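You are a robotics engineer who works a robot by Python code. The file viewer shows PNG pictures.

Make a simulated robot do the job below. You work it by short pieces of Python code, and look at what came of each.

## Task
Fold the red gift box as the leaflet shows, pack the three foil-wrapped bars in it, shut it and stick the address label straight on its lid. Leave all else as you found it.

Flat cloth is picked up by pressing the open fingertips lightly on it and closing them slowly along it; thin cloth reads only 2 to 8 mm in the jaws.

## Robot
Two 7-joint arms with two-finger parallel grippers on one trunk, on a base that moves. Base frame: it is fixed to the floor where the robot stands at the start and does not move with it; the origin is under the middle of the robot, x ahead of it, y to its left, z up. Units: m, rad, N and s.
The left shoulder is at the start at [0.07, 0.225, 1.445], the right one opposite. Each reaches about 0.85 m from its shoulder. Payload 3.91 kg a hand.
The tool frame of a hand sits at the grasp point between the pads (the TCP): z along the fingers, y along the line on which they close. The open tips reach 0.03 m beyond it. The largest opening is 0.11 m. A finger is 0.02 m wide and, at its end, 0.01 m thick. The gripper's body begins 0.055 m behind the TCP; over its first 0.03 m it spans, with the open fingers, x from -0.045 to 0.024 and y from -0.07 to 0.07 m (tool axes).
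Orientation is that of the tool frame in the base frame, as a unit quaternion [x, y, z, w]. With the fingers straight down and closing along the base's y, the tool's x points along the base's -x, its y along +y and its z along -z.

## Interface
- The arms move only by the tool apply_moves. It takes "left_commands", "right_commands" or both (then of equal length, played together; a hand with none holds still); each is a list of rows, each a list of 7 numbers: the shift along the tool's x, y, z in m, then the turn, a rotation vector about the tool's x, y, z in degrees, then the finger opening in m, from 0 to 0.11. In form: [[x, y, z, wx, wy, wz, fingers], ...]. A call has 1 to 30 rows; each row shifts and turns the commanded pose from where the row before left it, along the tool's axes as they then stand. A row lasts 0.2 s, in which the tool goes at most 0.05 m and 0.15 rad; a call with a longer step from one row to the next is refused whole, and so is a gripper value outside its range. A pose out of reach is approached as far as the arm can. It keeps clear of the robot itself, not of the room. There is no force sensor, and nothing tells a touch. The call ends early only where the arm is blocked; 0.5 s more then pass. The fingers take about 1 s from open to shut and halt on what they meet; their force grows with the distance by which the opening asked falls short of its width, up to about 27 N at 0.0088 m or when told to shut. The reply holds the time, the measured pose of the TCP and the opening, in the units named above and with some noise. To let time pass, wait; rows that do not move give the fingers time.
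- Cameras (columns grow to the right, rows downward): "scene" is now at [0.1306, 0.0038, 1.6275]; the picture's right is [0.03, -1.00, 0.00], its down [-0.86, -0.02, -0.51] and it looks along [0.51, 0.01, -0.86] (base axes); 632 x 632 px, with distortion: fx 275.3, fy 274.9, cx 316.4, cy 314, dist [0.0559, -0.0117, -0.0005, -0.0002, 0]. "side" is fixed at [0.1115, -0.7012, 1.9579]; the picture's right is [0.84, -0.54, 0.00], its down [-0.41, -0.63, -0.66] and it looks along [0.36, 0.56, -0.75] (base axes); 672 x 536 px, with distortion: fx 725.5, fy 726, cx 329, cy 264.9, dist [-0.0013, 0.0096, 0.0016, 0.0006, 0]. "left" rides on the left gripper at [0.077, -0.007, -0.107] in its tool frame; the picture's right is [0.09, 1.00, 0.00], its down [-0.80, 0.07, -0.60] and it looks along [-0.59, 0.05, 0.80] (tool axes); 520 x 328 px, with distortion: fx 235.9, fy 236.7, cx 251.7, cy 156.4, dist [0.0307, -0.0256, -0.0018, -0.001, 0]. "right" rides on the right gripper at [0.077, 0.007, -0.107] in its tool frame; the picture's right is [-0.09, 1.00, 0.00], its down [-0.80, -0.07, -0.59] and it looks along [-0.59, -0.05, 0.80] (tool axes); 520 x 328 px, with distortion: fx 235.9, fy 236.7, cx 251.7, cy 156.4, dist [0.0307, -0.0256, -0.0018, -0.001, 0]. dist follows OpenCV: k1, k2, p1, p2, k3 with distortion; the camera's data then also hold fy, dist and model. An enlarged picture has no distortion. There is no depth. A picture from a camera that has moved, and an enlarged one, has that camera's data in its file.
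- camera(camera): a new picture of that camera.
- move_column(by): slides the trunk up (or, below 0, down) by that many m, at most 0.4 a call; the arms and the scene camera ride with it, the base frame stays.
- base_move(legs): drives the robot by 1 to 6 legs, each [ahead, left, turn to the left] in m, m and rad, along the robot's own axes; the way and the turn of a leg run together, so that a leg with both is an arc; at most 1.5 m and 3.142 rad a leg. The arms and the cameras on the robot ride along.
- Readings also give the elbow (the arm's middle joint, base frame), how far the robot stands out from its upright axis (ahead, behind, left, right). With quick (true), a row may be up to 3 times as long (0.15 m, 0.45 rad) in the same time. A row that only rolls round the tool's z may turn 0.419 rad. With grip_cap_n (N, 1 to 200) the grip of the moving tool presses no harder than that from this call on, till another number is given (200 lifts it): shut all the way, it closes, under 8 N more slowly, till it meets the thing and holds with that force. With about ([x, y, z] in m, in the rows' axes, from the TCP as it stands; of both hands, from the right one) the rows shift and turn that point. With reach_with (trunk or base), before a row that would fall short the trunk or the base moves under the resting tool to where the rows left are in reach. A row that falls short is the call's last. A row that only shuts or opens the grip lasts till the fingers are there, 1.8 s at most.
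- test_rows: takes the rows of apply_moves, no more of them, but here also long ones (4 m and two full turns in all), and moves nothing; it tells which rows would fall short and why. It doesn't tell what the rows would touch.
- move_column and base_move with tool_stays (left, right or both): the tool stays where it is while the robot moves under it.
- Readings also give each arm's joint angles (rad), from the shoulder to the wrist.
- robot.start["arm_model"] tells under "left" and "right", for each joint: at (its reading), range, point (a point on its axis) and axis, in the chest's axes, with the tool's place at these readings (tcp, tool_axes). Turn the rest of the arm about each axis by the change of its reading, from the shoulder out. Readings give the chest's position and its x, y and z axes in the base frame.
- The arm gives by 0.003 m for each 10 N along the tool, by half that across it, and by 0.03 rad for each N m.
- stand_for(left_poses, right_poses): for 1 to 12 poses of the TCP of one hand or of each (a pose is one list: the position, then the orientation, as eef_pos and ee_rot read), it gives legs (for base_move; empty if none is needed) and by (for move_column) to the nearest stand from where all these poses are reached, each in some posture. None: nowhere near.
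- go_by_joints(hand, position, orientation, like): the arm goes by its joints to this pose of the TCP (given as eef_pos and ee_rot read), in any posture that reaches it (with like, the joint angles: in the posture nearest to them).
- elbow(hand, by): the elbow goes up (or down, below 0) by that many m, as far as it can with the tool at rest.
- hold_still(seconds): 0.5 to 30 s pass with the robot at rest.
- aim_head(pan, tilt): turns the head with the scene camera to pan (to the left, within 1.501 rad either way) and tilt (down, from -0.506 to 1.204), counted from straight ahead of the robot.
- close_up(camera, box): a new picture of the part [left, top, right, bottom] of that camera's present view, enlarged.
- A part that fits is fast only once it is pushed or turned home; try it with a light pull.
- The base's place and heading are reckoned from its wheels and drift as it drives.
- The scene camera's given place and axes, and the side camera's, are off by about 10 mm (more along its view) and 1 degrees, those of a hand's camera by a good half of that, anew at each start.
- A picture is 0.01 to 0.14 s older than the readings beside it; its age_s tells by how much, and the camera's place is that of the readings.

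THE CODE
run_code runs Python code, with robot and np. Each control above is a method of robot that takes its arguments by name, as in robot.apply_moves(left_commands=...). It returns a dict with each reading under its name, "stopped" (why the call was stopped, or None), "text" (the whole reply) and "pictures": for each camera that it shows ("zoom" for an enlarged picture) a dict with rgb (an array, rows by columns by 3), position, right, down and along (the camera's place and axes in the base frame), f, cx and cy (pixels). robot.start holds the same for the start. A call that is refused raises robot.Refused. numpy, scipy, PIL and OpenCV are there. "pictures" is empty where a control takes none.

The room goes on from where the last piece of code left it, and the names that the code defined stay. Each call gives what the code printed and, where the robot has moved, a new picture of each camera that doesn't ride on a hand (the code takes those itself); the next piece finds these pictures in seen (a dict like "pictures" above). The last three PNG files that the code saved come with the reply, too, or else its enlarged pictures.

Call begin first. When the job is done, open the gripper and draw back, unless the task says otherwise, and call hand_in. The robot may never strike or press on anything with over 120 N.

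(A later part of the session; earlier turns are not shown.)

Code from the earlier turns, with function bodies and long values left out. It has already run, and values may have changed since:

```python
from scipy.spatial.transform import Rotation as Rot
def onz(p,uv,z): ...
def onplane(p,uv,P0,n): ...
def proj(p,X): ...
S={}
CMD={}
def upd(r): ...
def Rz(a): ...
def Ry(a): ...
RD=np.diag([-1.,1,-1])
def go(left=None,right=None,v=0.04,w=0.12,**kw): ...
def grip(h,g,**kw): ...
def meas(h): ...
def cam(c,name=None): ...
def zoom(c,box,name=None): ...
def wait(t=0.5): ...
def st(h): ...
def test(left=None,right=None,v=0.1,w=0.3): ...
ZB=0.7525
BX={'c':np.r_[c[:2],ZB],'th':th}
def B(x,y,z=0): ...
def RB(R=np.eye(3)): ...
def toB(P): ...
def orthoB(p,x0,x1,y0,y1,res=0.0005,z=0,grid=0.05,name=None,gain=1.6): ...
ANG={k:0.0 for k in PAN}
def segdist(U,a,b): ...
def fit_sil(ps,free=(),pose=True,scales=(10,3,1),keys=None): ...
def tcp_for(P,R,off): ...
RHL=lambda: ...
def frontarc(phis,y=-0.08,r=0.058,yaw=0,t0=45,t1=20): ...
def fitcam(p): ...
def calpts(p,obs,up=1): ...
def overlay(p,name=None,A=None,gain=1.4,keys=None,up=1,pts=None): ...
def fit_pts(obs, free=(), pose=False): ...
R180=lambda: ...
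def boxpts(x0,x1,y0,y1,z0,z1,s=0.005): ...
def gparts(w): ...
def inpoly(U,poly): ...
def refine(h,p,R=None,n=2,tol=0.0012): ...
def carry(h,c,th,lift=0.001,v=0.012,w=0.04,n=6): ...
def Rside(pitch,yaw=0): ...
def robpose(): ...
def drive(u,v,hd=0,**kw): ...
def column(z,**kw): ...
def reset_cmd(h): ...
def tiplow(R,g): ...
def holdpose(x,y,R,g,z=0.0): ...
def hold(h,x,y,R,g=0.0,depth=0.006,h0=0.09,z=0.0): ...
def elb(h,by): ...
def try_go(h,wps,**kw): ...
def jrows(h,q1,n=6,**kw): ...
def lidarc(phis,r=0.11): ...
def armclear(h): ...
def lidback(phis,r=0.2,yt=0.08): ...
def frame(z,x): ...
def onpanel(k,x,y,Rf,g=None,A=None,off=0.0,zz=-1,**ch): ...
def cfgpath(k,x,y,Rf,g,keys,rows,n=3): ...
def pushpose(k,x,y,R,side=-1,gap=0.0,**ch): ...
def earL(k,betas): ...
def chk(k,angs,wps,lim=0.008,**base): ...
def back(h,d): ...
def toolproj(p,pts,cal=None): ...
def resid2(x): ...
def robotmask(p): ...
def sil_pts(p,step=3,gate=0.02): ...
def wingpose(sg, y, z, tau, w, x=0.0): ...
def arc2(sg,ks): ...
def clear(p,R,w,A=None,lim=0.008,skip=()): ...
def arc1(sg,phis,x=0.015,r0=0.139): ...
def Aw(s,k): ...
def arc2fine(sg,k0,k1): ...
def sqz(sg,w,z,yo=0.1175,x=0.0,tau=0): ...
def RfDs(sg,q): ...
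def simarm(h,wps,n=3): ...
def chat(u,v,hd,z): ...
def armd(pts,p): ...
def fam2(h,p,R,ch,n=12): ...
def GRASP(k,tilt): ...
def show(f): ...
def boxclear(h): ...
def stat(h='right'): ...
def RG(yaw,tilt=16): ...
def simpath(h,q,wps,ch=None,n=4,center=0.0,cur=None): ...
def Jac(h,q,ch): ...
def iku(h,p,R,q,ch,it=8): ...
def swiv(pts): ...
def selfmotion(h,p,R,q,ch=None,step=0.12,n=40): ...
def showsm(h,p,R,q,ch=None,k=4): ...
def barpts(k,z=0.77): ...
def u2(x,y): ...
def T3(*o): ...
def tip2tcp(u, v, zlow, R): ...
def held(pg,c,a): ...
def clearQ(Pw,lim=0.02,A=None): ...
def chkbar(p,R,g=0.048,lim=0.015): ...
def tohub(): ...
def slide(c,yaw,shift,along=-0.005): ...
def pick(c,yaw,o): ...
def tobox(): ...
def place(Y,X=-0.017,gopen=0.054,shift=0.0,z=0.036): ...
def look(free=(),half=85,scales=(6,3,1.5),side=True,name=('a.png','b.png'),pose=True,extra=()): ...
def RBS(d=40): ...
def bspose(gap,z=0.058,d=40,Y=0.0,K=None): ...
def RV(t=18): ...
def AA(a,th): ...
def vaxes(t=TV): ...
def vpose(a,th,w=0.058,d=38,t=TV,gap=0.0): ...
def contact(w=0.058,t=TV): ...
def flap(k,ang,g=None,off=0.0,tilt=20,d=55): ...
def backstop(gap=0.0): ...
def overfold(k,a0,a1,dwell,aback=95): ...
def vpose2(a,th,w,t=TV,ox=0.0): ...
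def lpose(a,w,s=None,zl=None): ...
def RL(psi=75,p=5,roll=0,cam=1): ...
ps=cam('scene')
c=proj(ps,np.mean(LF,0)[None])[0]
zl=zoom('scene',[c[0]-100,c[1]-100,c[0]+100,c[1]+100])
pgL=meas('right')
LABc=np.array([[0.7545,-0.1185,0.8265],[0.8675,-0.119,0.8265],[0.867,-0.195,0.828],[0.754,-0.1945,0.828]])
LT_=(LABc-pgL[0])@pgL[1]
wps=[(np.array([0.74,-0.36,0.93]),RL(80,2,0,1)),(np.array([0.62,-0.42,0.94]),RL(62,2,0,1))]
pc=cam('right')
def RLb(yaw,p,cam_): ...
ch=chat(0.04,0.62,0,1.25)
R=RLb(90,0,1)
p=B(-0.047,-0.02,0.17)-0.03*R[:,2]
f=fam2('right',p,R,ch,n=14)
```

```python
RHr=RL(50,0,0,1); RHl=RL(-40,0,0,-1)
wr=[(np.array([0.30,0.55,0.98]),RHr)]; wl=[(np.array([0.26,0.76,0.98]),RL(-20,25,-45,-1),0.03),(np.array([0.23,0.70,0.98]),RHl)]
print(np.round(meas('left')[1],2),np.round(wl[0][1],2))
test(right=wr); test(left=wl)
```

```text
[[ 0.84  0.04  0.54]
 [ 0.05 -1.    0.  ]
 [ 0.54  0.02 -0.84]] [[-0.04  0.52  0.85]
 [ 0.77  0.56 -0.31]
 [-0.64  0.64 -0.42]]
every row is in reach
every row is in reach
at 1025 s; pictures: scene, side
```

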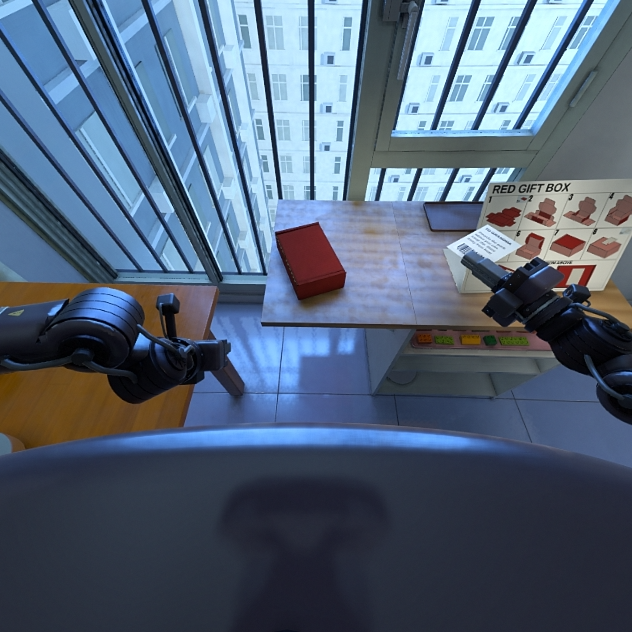

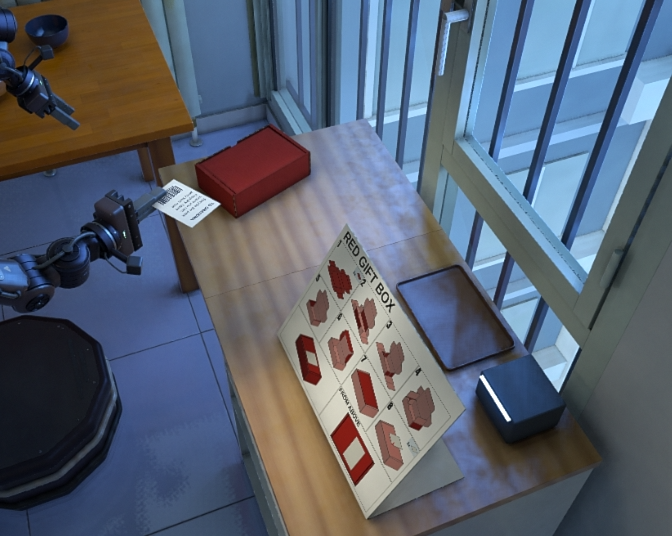

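```python
wl=[(np.array([0.26,0.76,0.98]),RL(-20,25,45,-1),0.03),(np.array([0.23,0.70,0.98]),RHl)]
go(left=wl,quiet=True); go(right=wr,v=0.03,w=0.08); st('left'); st('right')
drive(0.05,0.62,0); print(meas('right')[0],meas('left')[0])
ps=cam('scene'); p,R=meas('right'); Lw=LT_@R.T+p; c=proj(ps,Lw.mean(0)[None])[0]
zl=zoom('scene',[c[0]-55,c[1]-55,c[0]+55,c[1]+55]); overlay(zl,'a.png',keys=[],gain=1.0,pts=Lw);
```

```text
STOPPED None
time_s: 1028.5
left_eef_pos: [0.3788, 0.7543, 0.943]
left_ee_rot: [0.943, -0.039, 0.314, 0.101]
left_gripper_width: 0.0306
left_joint angles: [-0.398, 0.749, -0.042, 2.513, -0.892, -1.094, -1.433]
left_elbow: [0.0694, 1.0657, 1.0398]
left hand out of reach, approached as far as the arm can: row 2 (row 2: joint 4 at its end (1 is at the shoulder); short by 0.007 m and 0.052 rad)
right_eef_pos: [0.3698, 0.2572, 1.0578]
right_ee_rot: [0.59, -0.411, 0.399, -0.569]
right_gripper_width: 0.0
right_joint angles: [0.325, 1.745, -1.215, 2.15, 0.761, 0.225, -0.305]
right_elbow: [-0.064, 0.1242, 1.2853]
left joints allow a turn about the tool's z of: [1.92, -4.712]
trunk travel left (down, up): [-0.746, 0.194]
robot x, y, heading: [-0.0248, 0.6476, -0.207]
stands out: [0.494, 0.265, 0.506, 0.59]
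chest position: [-0.0197, 0.6468, 1.2518]
chest axes: [[0.9788, -0.2049, -0.002], [0.2049, 0.9788, 0.0007], [0.0018, -0.0011, 1.0]]
head pan, tilt: [0.0, 1.002]
left err [-0.0151  0.1163 -0.037 ] [79.6795 11.501  -7.1115]
Traceback (most recent call last):
  File "code189", line 2, in <module>
    go(left=wl,quiet=True); go(right=wr,v=0.03,w=0.08); st('left'); st('right')
    ~~^^^^^^^^^^^^^^^^^^^^
  File "code7", line 58, in go
    return play(seqs,**kw)
  File "code10", line 15, in play
    raise RuntimeError('stopped')
RuntimeError: stopped
at 1028 s; pictures: scene, side
```

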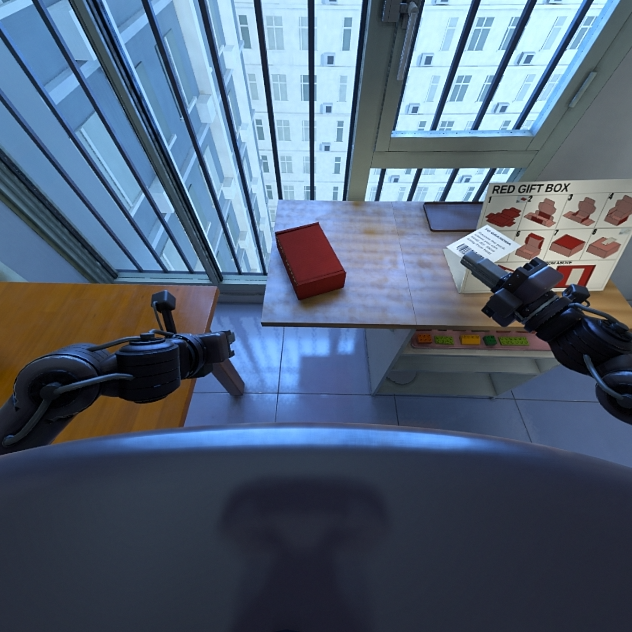

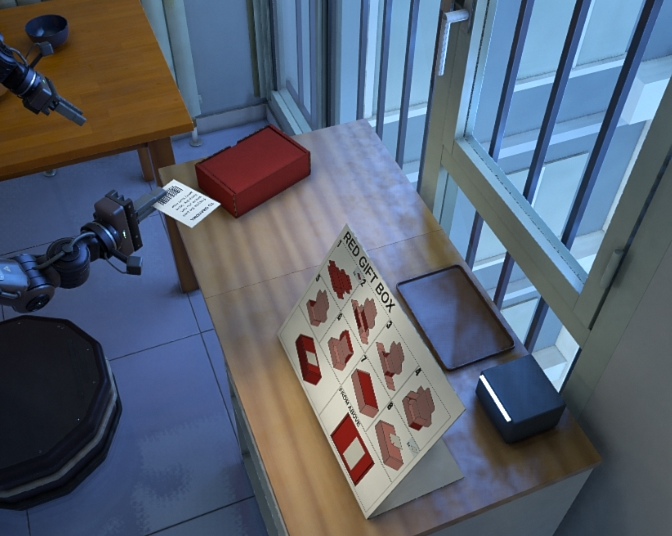

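```python
wl=[(np.array([0.29,0.81,0.93]),None,0.03),(np.array([0.31,0.76,0.95]),RL(-20,25,45,-1)),(np.array([0.27,0.70,0.96]),RHl)]
test(left=wl); go(left=wl,quiet=True); st('left')
wr=[(np.array([0.32,0.53,0.96]),RHr)]; test(right=wr)
go(right=wr,v=0.03,w=0.08); st('right')
drive(0.05,0.62,0); print(meas('right')[0],meas('left')[0])
ps=cam('scene'); p,R=meas('right'); Lw=LT_@R.T+p; c=proj(ps,Lw.mean(0)[None])[0]
zl=zoom('scene',[c[0]-55,c[1]-55,c[0]+55,c[1]+55]); overlay(zl,'a.png',keys=[],gain=1.0,pts=Lw);
```

```text
every row is in reach
left [-0.45  0.57 -0.33  2.13 -0.12  0.13 -1.26] elbow [-0.1793  1.0109  1.0107] chest z 1.2511
every row is in reach
right pos [0.3209 0.5289 0.9598] err mm [ 0.9 -1.1 -0.2] deg [-0.1 -0.2 -0. ] w 0.0 t 1035.1
right [ 0.38  1.1  -1.21  1.94  0.38  0.27 -0.71] elbow [-0.0213  0.145   1.1126] chest z 1.2511
drive None (array([0.0592, 0.6169, 0.    ]), np.float64(-0.05729577951308237))
[0.532  0.5166 0.9594] [0.4834 0.6895 0.9599]
at 1038 s; pictures: scene, side, a.png
```

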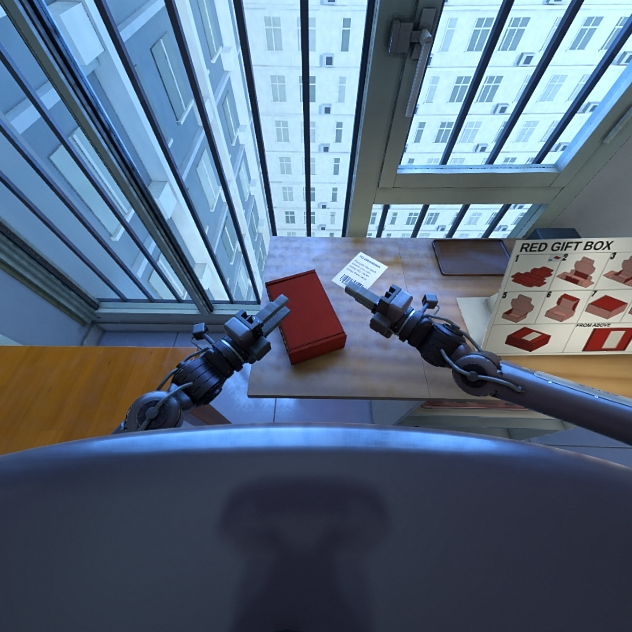

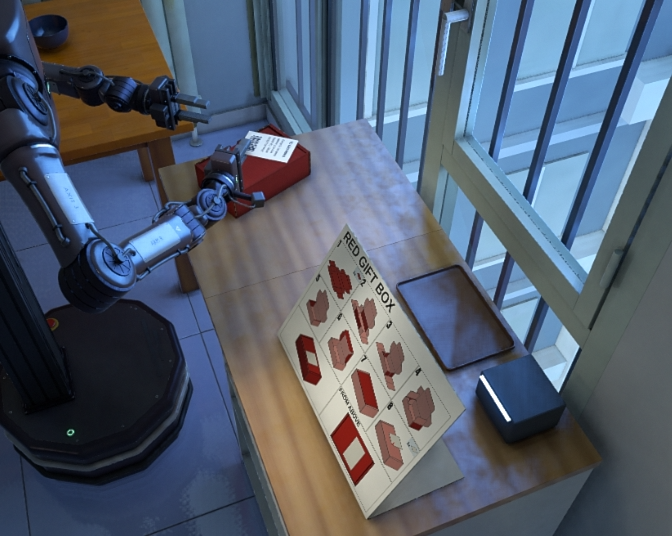

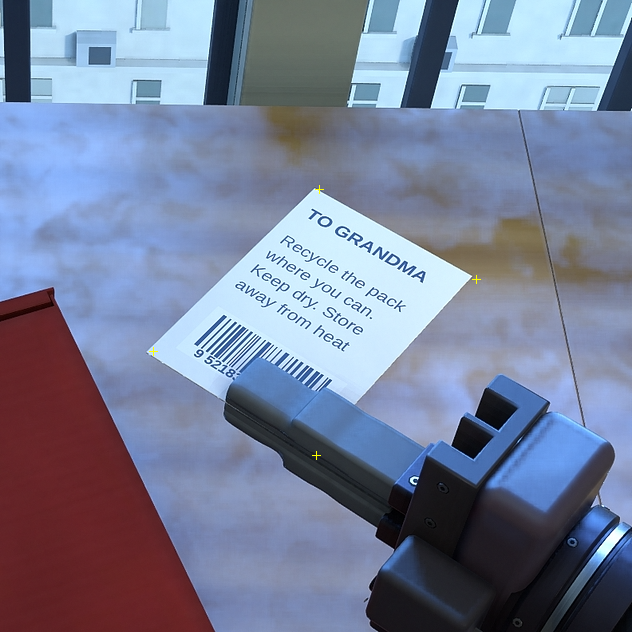

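```python
p,R=meas('right')
RHl=frame(R[:,0],R[:,2]); pH=p+R@np.array([0.0075-0.03,0,0.052]); print(pH,np.round(RHl-RL(-40,0,0,-1),3))
wl=[(pH-0.07*RHl[:,2],RHl,0.022),(pH-0.03*RHl[:,2],RHl)]; test(left=wl+[(pH,RHl)])
go(left=wl[:1]); go(left=wl[1:],v=0.012)
oH=CMD['left'][0]-meas('left')[0]
go(left=[(pH+oH,RHl)],v=0.006); 
pl_,Rl_=meas('left'); p,R=meas('right'); print('left TCP in right tool',np.round((pl_-p)@R*1000,1),'rel rot',np.round(np.degrees(Rot.from_matrix(frame(R[:,0],R[:,2]).T@Rl_).as_rotvec()),2))
zc=zoom('left',[190,60,320,170]); overlay(zc,'a.png',up=2,keys=[],gain=1.5)
zl=zoom('scene',[c[0]-55,c[1]-45,c[0]+45,c[1]+55]); overlay(zl,'b.png',keys=[],gain=1.0);
```

```text
[0.5485 0.5708 0.9593] [[ 0.005 -0.004 -0.004]
 [-0.004  0.002 -0.005]
 [ 0.001 -0.     0.004]]
every row is in reach
left pos [0.4946 0.6159 0.9595] err mm [-0.6 -0.2  0.5] deg [-0.  -0.2  0.2] w 0.0225 t 1039.8
left pos [0.5246 0.5908 0.9592] err mm [-1.1  0.6  0. ] deg [-0.  -0.2  0.2] w 0.0225 t 1041.1
left pos [0.549  0.5706 0.9602] err mm [-0.6  0.3  0.9] deg [-0.  -0.2  0.2] w 0.0225 t 1042.7
left TCP in right tool [-22.5  -2.3  52.3] rel rot [-0.31  0.13  0.09]
at 1043 s; pictures: scene, side, a.png, b.png
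```

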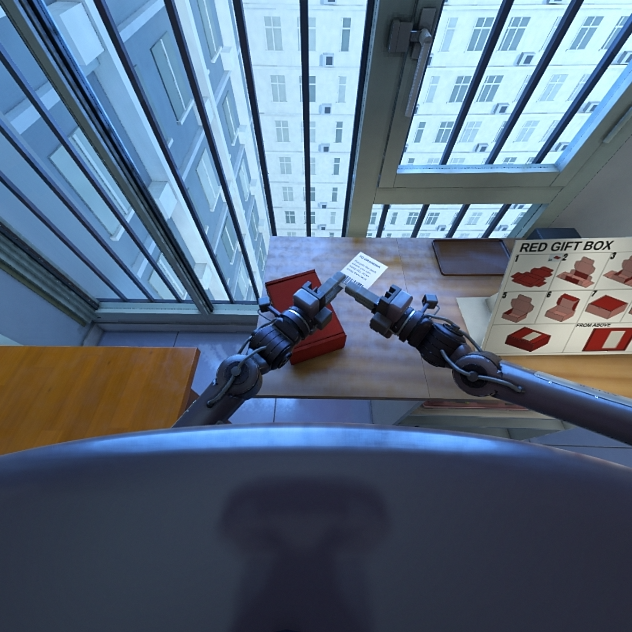

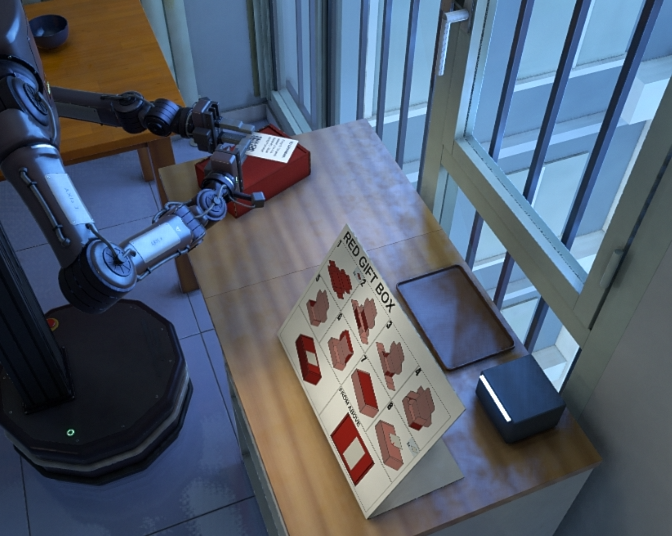

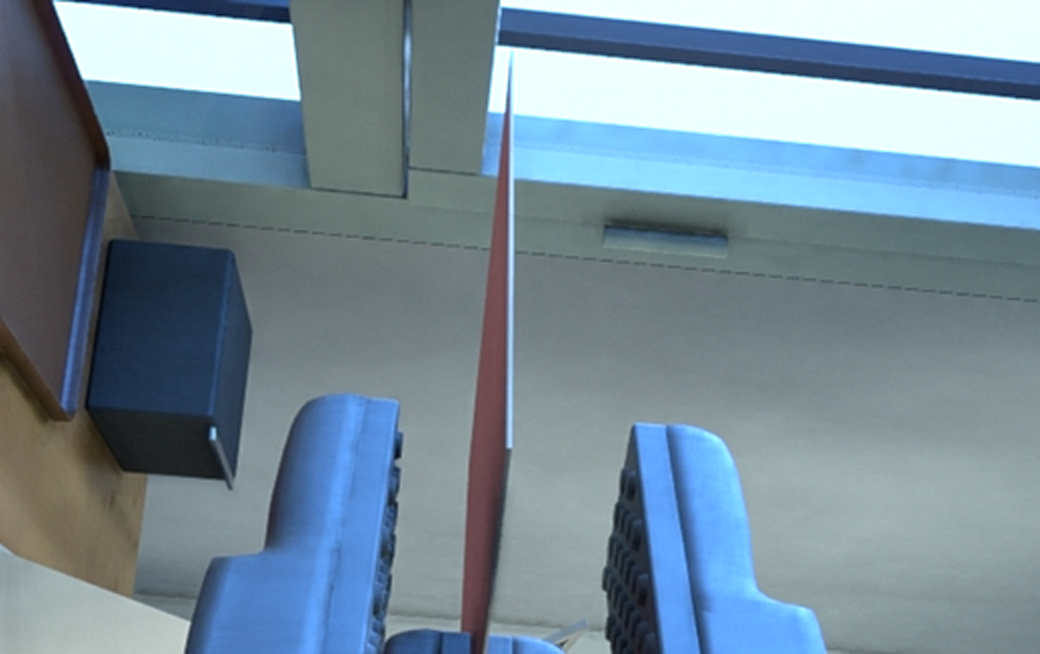

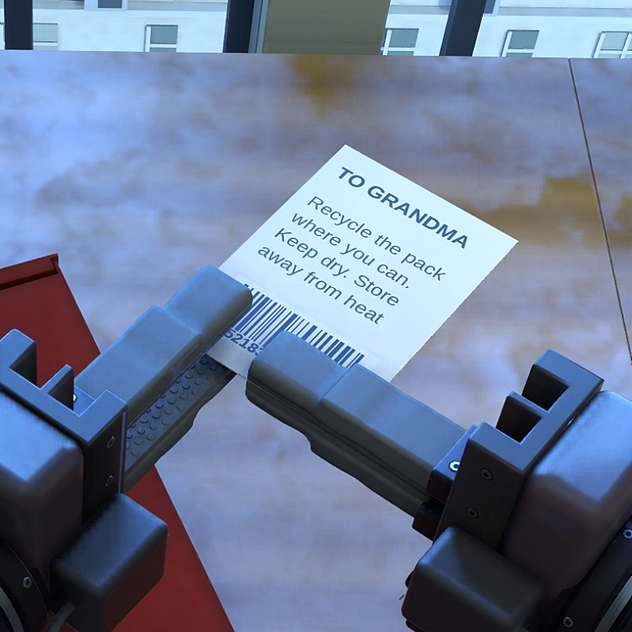

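```python
go(left=[(CMD['left'][0]-[0,0,0.0016],None,0.008)],v=0.004); wait(0.5)
grip('left',0.0); wait(0.7)
pl_,Rl_=meas('left'); p,R=meas('right'); print('left TCP in right tool',np.round((pl_-p)@R*1000,1))
LL=((LT_@R.T+p)-pl_)@Rl_; print(np.round(LL*1000,1))
go(right=[(CMD['right'][0],None,0.012)]); wait(0.7)
go(right=[(CMD['right'][0],None,0.024)]); wait(0.3)
go(right=[(CMD['right'][0]-0.06*CMD['right'][1][:,2]-0.005*CMD['right'][1][:,0],None)],v=0.01)
pl_,Rl_=meas('left')
zc=zoom('left',[190,60,320,170]); overlay(zc,'a.png',up=2,keys=[],gain=1.5)
zl=zoom('scene',[c[0]-55,c[1]-45,c[0]+45,c[1]+55]); overlay(zl,'b.png',keys=[],gain=1.0,pts=LL@Rl_.T+pl_);
```

```text
left pos [0.5494 0.5702 0.9568] err mm [-0.2  0.  -0.9] deg [-0.   0.   0.2] w 0.0087 t 1043.4
left pos [0.5494 0.5703 0.9573] err mm [-0.2  0.1 -0.4] deg [-0.   0.   0.2] w 0.0 t 1044.7
left TCP in right tool [-22.    0.4  52.3]
[[ 14.    1.4  13.6]
 [ 14.9   1.  126.6]
 [-61.1  -0.1 127.1]
 [-62.    0.3  14.1]]
right pos [0.5323 0.5162 0.9581] err mm [ 0.3 -0.4 -1.3] deg [0.1 0.1 0. ] w 0.0118 t 1046.6
right pos [0.5316 0.5167 0.9587] err mm [-0.4  0.1 -0.7] deg [0.1 0.1 0.2] w 0.0239 t 1048.1
Traceback (most recent call last):
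  File "code192", line 6, in <module>
    go(right=[(CMD['right'][0],None,0.024)]); wait(0.3)
                                              ~~~~^^^^^
  File "code12", line 31, in wait
    def wait(t=0.5): return upd(robot.hold_still(seconds=t))
                                ~~~~~~~~~~~~~~~~^^^^^^^^^^^
Refused: 0.3 is not a number from 0.5 to 30
at 1048 s; pictures: scene, side
```

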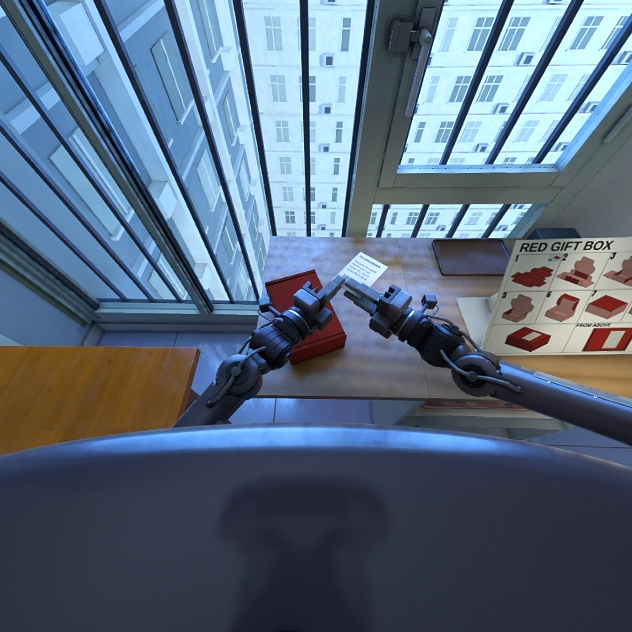

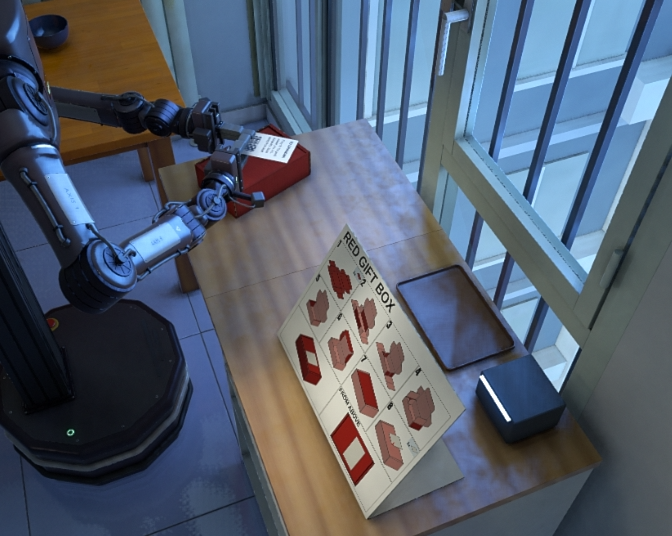

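```python
go(right=[(CMD['right'][0]-0.06*CMD['right'][1][:,2],None)],v=0.01)
go(right=[(np.array([0.53,0.40,0.96]),None)],quiet=True); stat()
pl_,Rl_=meas('left')
zc=zoom('left',[190,60,320,170]); overlay(zc,'a.png',up=2,keys=[],gain=1.5)
zl=zoom('scene',[c[0]-55,c[1]-45,c[0]+45,c[1]+55]); overlay(zl,'b.png',keys=[],gain=1.0,pts=LL@Rl_.T+pl_);
```

```text
right pos [0.4915 0.4717 0.9593] err mm [-1.6  0.8 -0.1] deg [0.1 0.1 0.2] w 0.0239 t 1049.7
right [ 0.3   1.32 -1.14  1.85  0.49  0.53 -0.52] elbow [0.1605 0.1079 1.1691] chest z 1.2507
   leaflet 0.176 box 0.324
at 1051 s; pictures: scene, side, a.png, b.png
```

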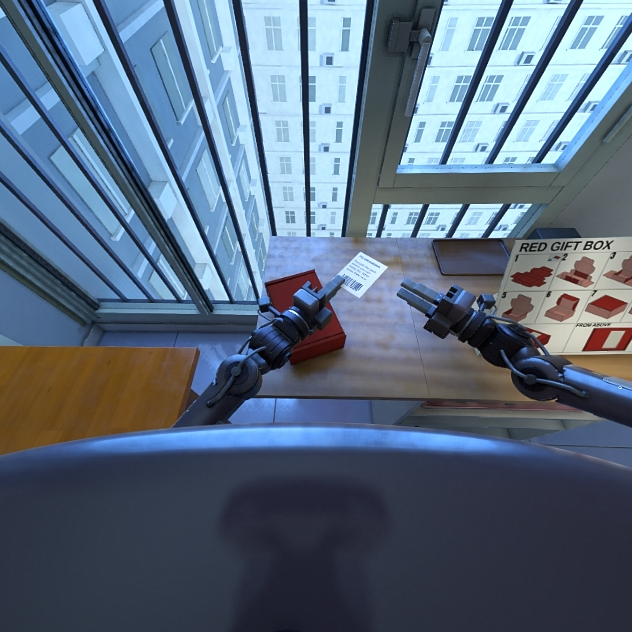

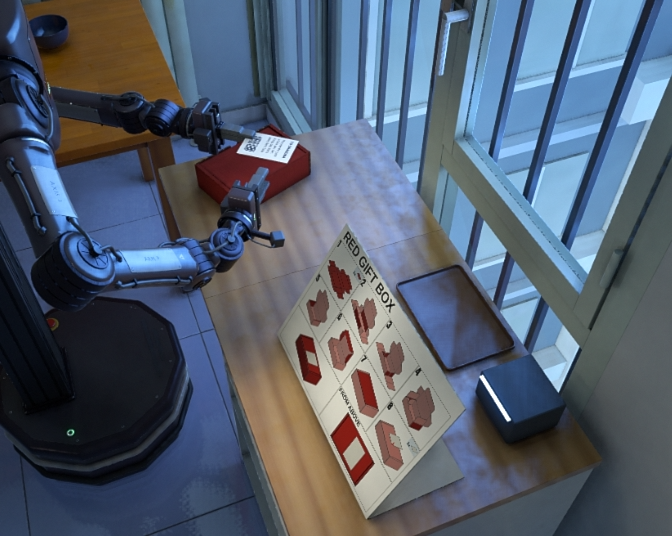

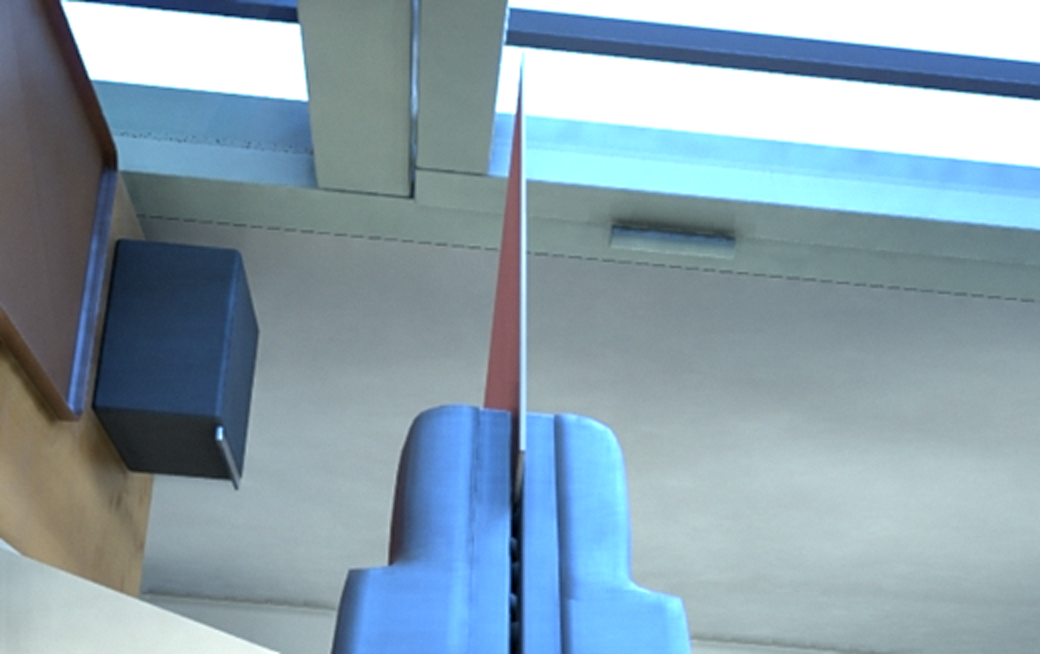

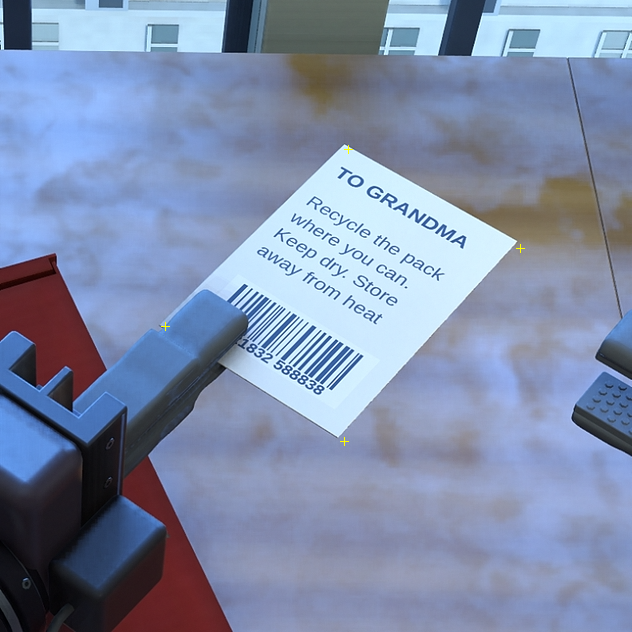

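```python
go(left=[(np.array([0.50,0.86,0.95]),RL(-55,5,0,-1))],v=0.04,w=0.08); st('left')
ANG.update(K=90.0,lid=91.5,tuck=90,dL=90,dR=90)
pics=look(free=[],side=False,half=60,scales=(10,5,2,1))
orthoB(pics[0],-0.10,0.10,-0.14,0.14,res=0.0003,z=0.073,grid=0.02,name='b.png',gain=1.3);
```

```text
left pos [0.4985 0.8592 0.9508] err mm [-1.5 -0.8  0.8] deg [-0.1 -0.1 -0.1] w 0.0 t 1053.2
left [-0.5   0.95  0.08  1.88 -0.45  0.62 -0.96] elbow [0.0613 1.0909 1.0933] chest z 1.2507
box [0.5905 0.6416 0.7525] -70.09 {} med 0.12
at 1053 s; pictures: scene, side, a.png, b.png
```

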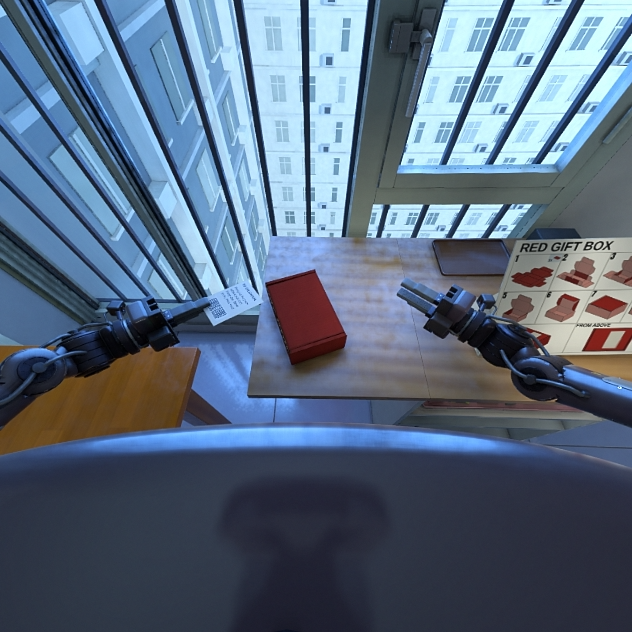

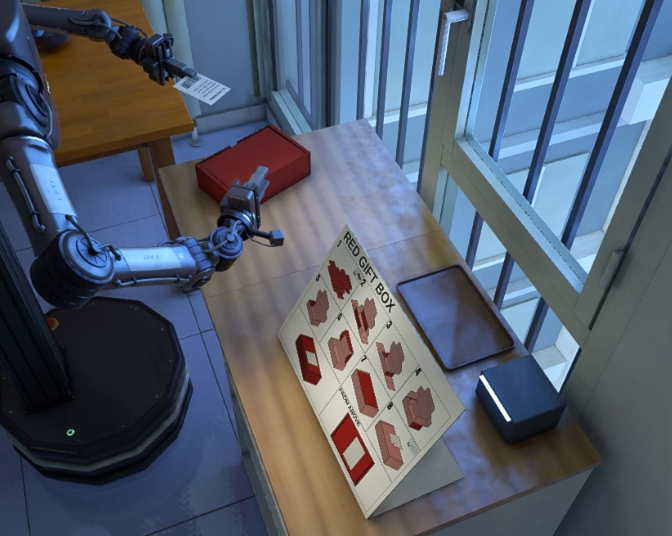

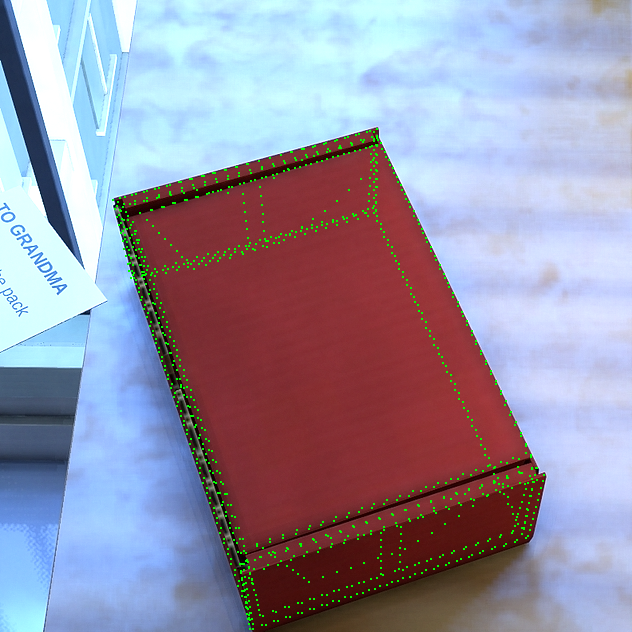

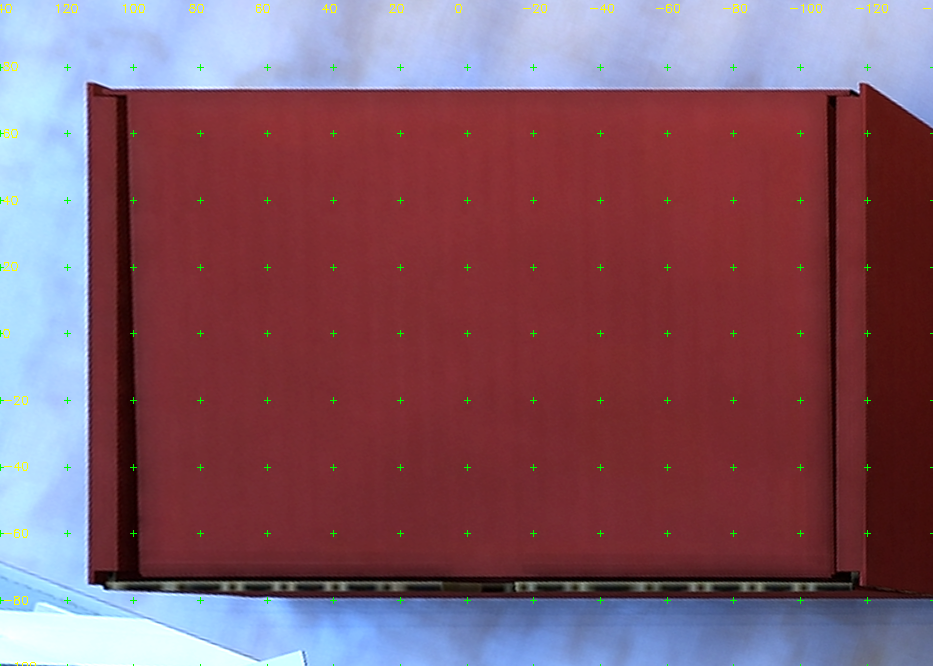

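```python
YC=-0.0215; XF=0.0565; ZL=0.0715
def labpose(h,beta=9.0,dyaw=0.0,dX=0.0,dY=0.0):
    ax=LL[1]-LL[0]+LL[2]-LL[3]; yaw_off=np.degrees(np.arctan2(ax[0],ax[2]))   # label axis toward camera side (left) is +
    R=RL(BX['th']-yaw_off+dyaw,beta,0,-1); far=(LL[1]+LL[2])/2; far[1]=0
    return (B(XF+dX,YC+dY,ZL+h)-R@far,R)
w_=labpose(0.015); print(np.round(toB(w_[0])*1000,1),clear(*labpose(0.0),0.0,lim=0.02))
test(left=[labpose(0.05),w_,labpose(0)])
go(left=[labpose(0.05)],v=0.03,w=0.08,quiet=True); go(left=[w_],v=0.012); st('left')
def labcheck(n1='a.png',n2='b.png'):
    ps=cam('scene'); c=proj(ps,B(0,-0.02,0.075)[None])[0]; zs=zoom('scene',[c[0]-50,c[1]-50,c[0]+50,c[1]+50])
    pl_,Rl_=meas('left'); Lw=LL*[1,0,1]@Rl_.T+pl_
    overlay(zs,n1,keys=[],gain=1.0,pts=Lw); print('model corners B',np.round(toB(Lw)*1000,1).tolist())
    zc=zoom('left',[150,30,350,190]); overlay(zc,n2,up=2,keys=[],gain=1.5); return zs,zc
zs,zc=labcheck()
```

```text
[-68.6   2.6 106.3] {'f+:lid': 18, 'f-:F': 6, 'f-:lid': 8, 'f-:tuck': 9}
every row is in reach
left pos [0.5673 0.7053 0.859 ] err mm [-2.4 -1.6  0.2] deg [-0.  -0.5  0.2] w 0.0 t 1056.5
left [ 0.29  0.67 -0.64  1.4  -0.68  0.54 -1.23] elbow [0.2138 1.022  1.023 ] chest z 1.251
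model corners B [[-54.4, 13.8, 104.5], [57.3, 14.4, 87.2], [57.4, -61.6, 86.5], [-54.2, -62.2, 103.9]]
at 1056 s; pictures: scene, side, a.png, b.png
```

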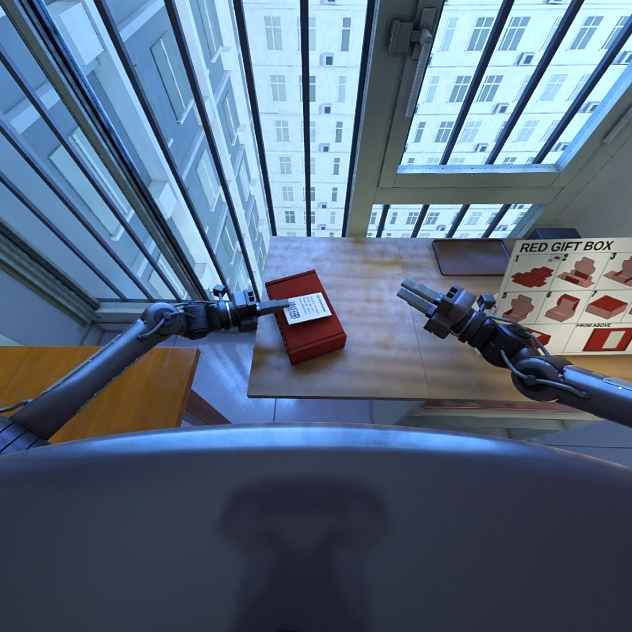

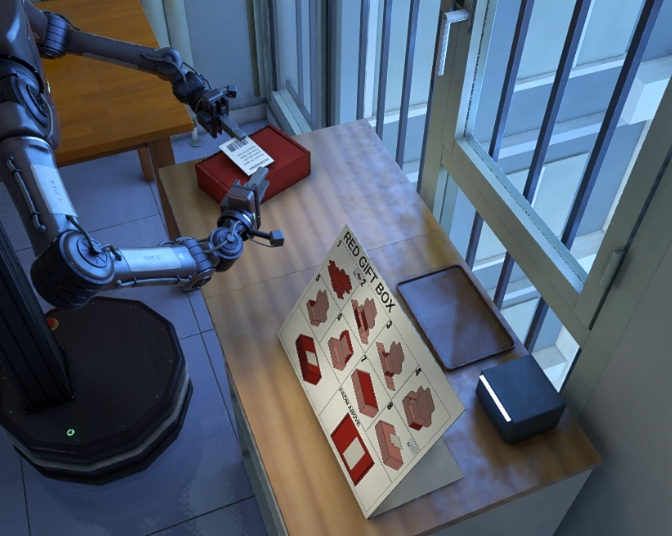

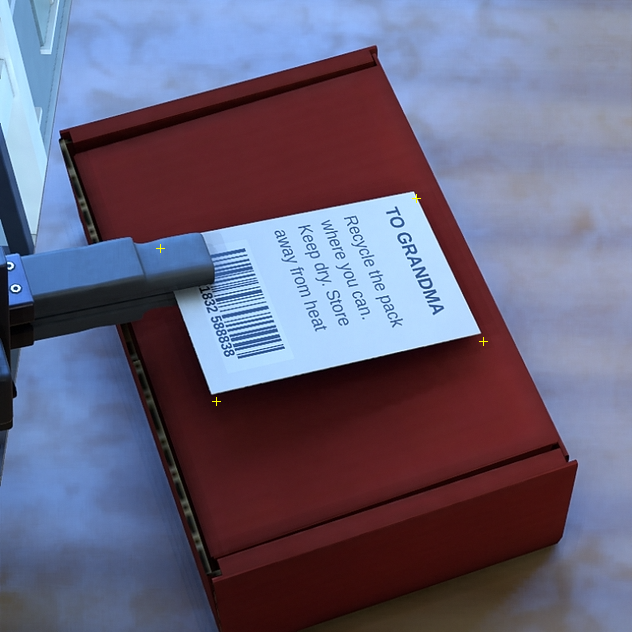

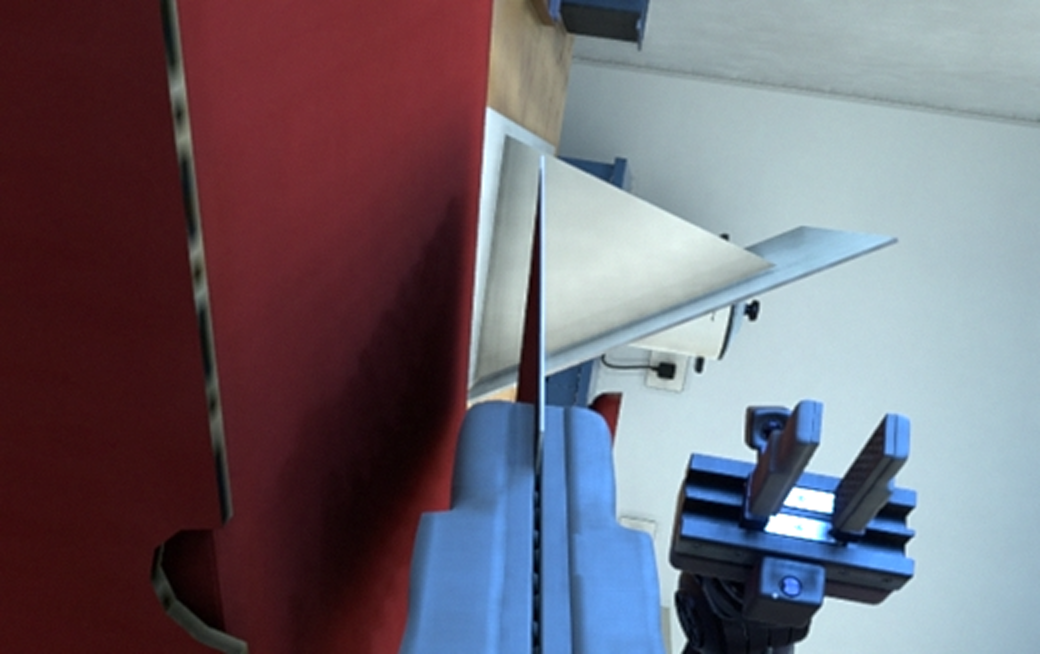

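```python
def labfit(z_,mask_thr=120):
    # sub-pixel edge lines of the white label
    im=z_['rgb'].astype(float); g=im[...,1]; m=((g>mask_thr)&(im[...,0]>110)&(im[...,2]>150)).astype(np.uint8)
    return m
pl_,Rl_=meas('left'); nrm=Rl_[:,1]
C=np.array([onplane(zs,uv,pl_,nrm) for uv in [(413.5,191),(480.5,333.5),(211,394.5)]]); Cb=toB(C); print(np.round(Cb*1000,1))
print('far edge yaw',np.degrees(np.arctan2(-(Cb[0,0]-Cb[1,0]),Cb[0,1]-Cb[1,1])),'right edge yaw',np.degrees(np.arctan2(Cb[1,1]-Cb[2,1],Cb[1,0]-Cb[2,0])))
print('size',np.linalg.norm(C[0]-C[1]),np.linalg.norm(C[1]-C[2]))
for z in (0.0705,0.073):
    K4=toB(np.array([onz(zs,uv,ZB+z) for uv in [(60,131),(375,45),(577,460),(214,577)]])); print(z,np.round(K4*1000,1).tolist(),'yaw L',np.degrees(np.arctan2(K4[1,1]-K4[0,1],K4[1,0]-K4[0,0])),'R',np.degrees(np.arctan2(K4[2,1]-K4[3,1],K4[2,0]-K4[3,0])),'back',np.degrees(np.arctan2(-(K4[1,0]-K4[2,0]),K4[1,1]-K4[2,1])))
Cl=(C-pl_)@Rl_; print('in tool',np.round(Cl*1000,1)); print(np.round(LL*1000,1))
```

```text
[[ 57.6  18.5  87.2]
 [ 57.8 -57.9  86.5]
 [-55.2 -58.8 104. ]]
far edge yaw 0.07926174840378401 right edge yaw 0.4372150348929915
size 0.07641624654128398 0.11425737788324725
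0.0705 [[-74.7, 115.2, 70.5], [75.9, 116.0, 70.5], [76.3, -117.2, 70.5], [-74.3, -116.6, 70.5]] yaw L 0.2933945027218999 R -0.2357465459159987 back 0.09762081208734737
0.073 [[-74.8, 113.1, 73.0], [75.1, 113.9, 73.0], [75.5, -118.4, 73.0], [-74.5, -117.7, 73.0]] yaw L 0.2933945027218746 R -0.2357465459159879 back 0.0976208120873383
in tool [[ 19.   -0.  126.9]
 [-57.4   0.  127.4]
 [-58.6   0.   13.1]]
[[ 14.    1.4  13.6]
 [ 14.9   1.  126.6]
 [-61.1  -0.1 127.1]
 [-62.    0.3  14.1]]
at 1056 s; pictures: none, as the robot has not moved
```

```python
DP=55
def pinpose(X,Y,z,d=DP):
    R=RBS(d); return (B(X,Y,z)-R[:,0]*0.01-R[:,2]*0.03,R)
wr=[(np.array([0.60,0.44,0.95]),RB(Rz(150)@Ry(-50)@RD@Rz(-40)),0.0),pinpose(0.075,-0.0215,0.135),pinpose(0.051,-0.0215,0.108)]
print(np.round(meas('right')[1],2),np.round(wr[0][1],2),np.round(wr[1][1],2))
test(right=wr); print(simarm('right',wr)); simpath('right',S['right_joint angles'],wr,center=0.1)
```

```text
[[ 0.76  0.    0.65]
 [-0.65  0.    0.76]
 [ 0.   -1.    0.  ]] [[ 0.55 -0.83  0.13]
 [-0.6  -0.27  0.75]
 [-0.59 -0.49 -0.64]] [[ 0.28 -0.94 -0.2 ]
 [-0.77 -0.34  0.54]
 [-0.57  0.   -0.82]]
every row is in reach
0.139
[0.6  0.44 0.95] e 0.000 mg 0.48 d 0.139 [ 1.03  0.97 -1.16  1.49 -0.98  0.43 -0.05] [0.29 0.15 1.16]
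[0.599 0.555 0.918] e 0.000 mg 0.35 d 0.170 [ 1.43  0.46 -1.7   1.15 -1.12  0.53  0.4 ] [0.4  0.28 1.21]
[0.591 0.578 0.891] e 0.000 mg 0.39 d 0.266 [ 1.41  0.42 -1.75  1.15 -1.03  0.52  0.46] [0.4  0.29 1.2 ]
at 1056 s; pictures: scene, side
```

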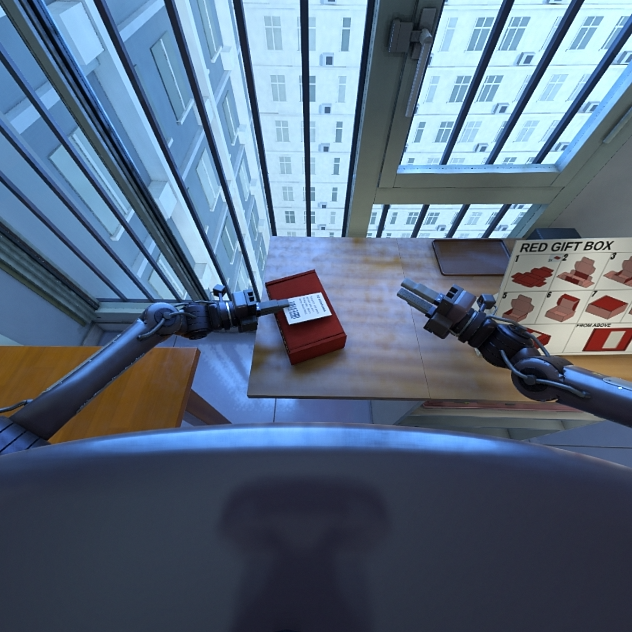

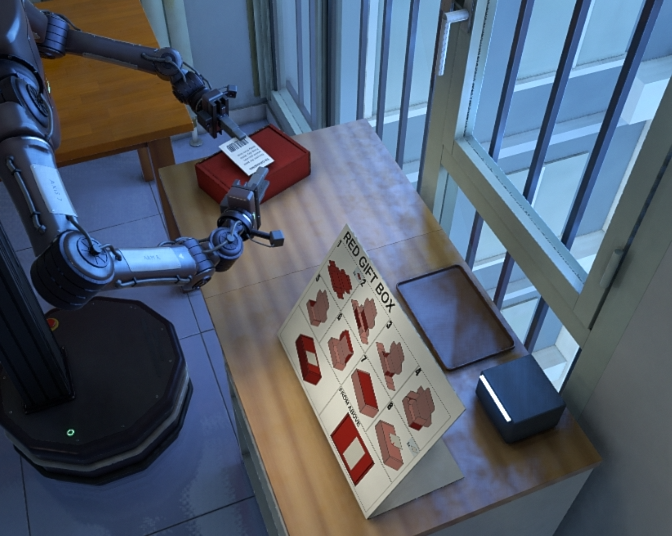

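```python
go(right=wr[:1],quiet=True); stat(); go(right=wr[1:2],quiet=True); stat(); go(right=wr[2:],v=0.015); stat()
Lc=np.array([[18.2,0,12.9],[19.0,0,127.0],[-57.5,0,127.4],[-58.4,0,13.2]])/1000; LL=Lc.copy()
pl_,Rl_=meas('left'); farB=toB((LL[1]+LL[2])/2@Rl_.T+pl_); print('far edge now',np.round(farB*1000,1))
tgt=np.array([0.0575,-0.0215,0.076]); d=RB(tgt-farB); print(np.round(d*1000,1))
go(left=[(CMD['left'][0]+d,Rz(-0.2)@CMD['left'][1])],v=0.005)
zs,zc=labcheck(); pr=cam('right'); overlay(pr,'c.png',up=2,keys=[],gain=1.3);
```

```text
right [ 1.    0.98 -1.12  1.51 -1.    0.42 -0.05] elbow [0.2852 0.155  1.1601] chest z 1.251
   leaflet 0.141 box 0.35
right [ 1.29  0.46 -1.43  1.12 -1.31  0.36  0.29] elbow [0.3921 0.276  1.1809] chest z 1.2541
   leaflet 0.253 box 0.281
right pos [0.5905 0.5787 0.8891] err mm [-0.2  0.9 -1.7] deg [-0.1  0.3  0.2] w 0.0001 t 1062.3
right [ 1.27  0.42 -1.49  1.12 -1.22  0.35  0.33] elbow [0.3932 0.2892 1.1694] chest z 1.2506
   leaflet 0.257 box 0.243
far edge now [ 56.1 -18.4  87.3]
[ -2.4  -2.3 -11.3]
left pos [0.5662 0.7038 0.8496] err mm [-1.  -0.8  2.1] deg [-0.2 -0.3 -0. ] w 0.0 t 1063.7
model corners B [[-53.8, 16.3, 95.2], [59.0, 15.8, 77.8], [58.4, -60.7, 77.5], [-54.4, -60.3, 94.9]]
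at 1064 s; pictures: scene, side, a.png, b.png, c.png
```

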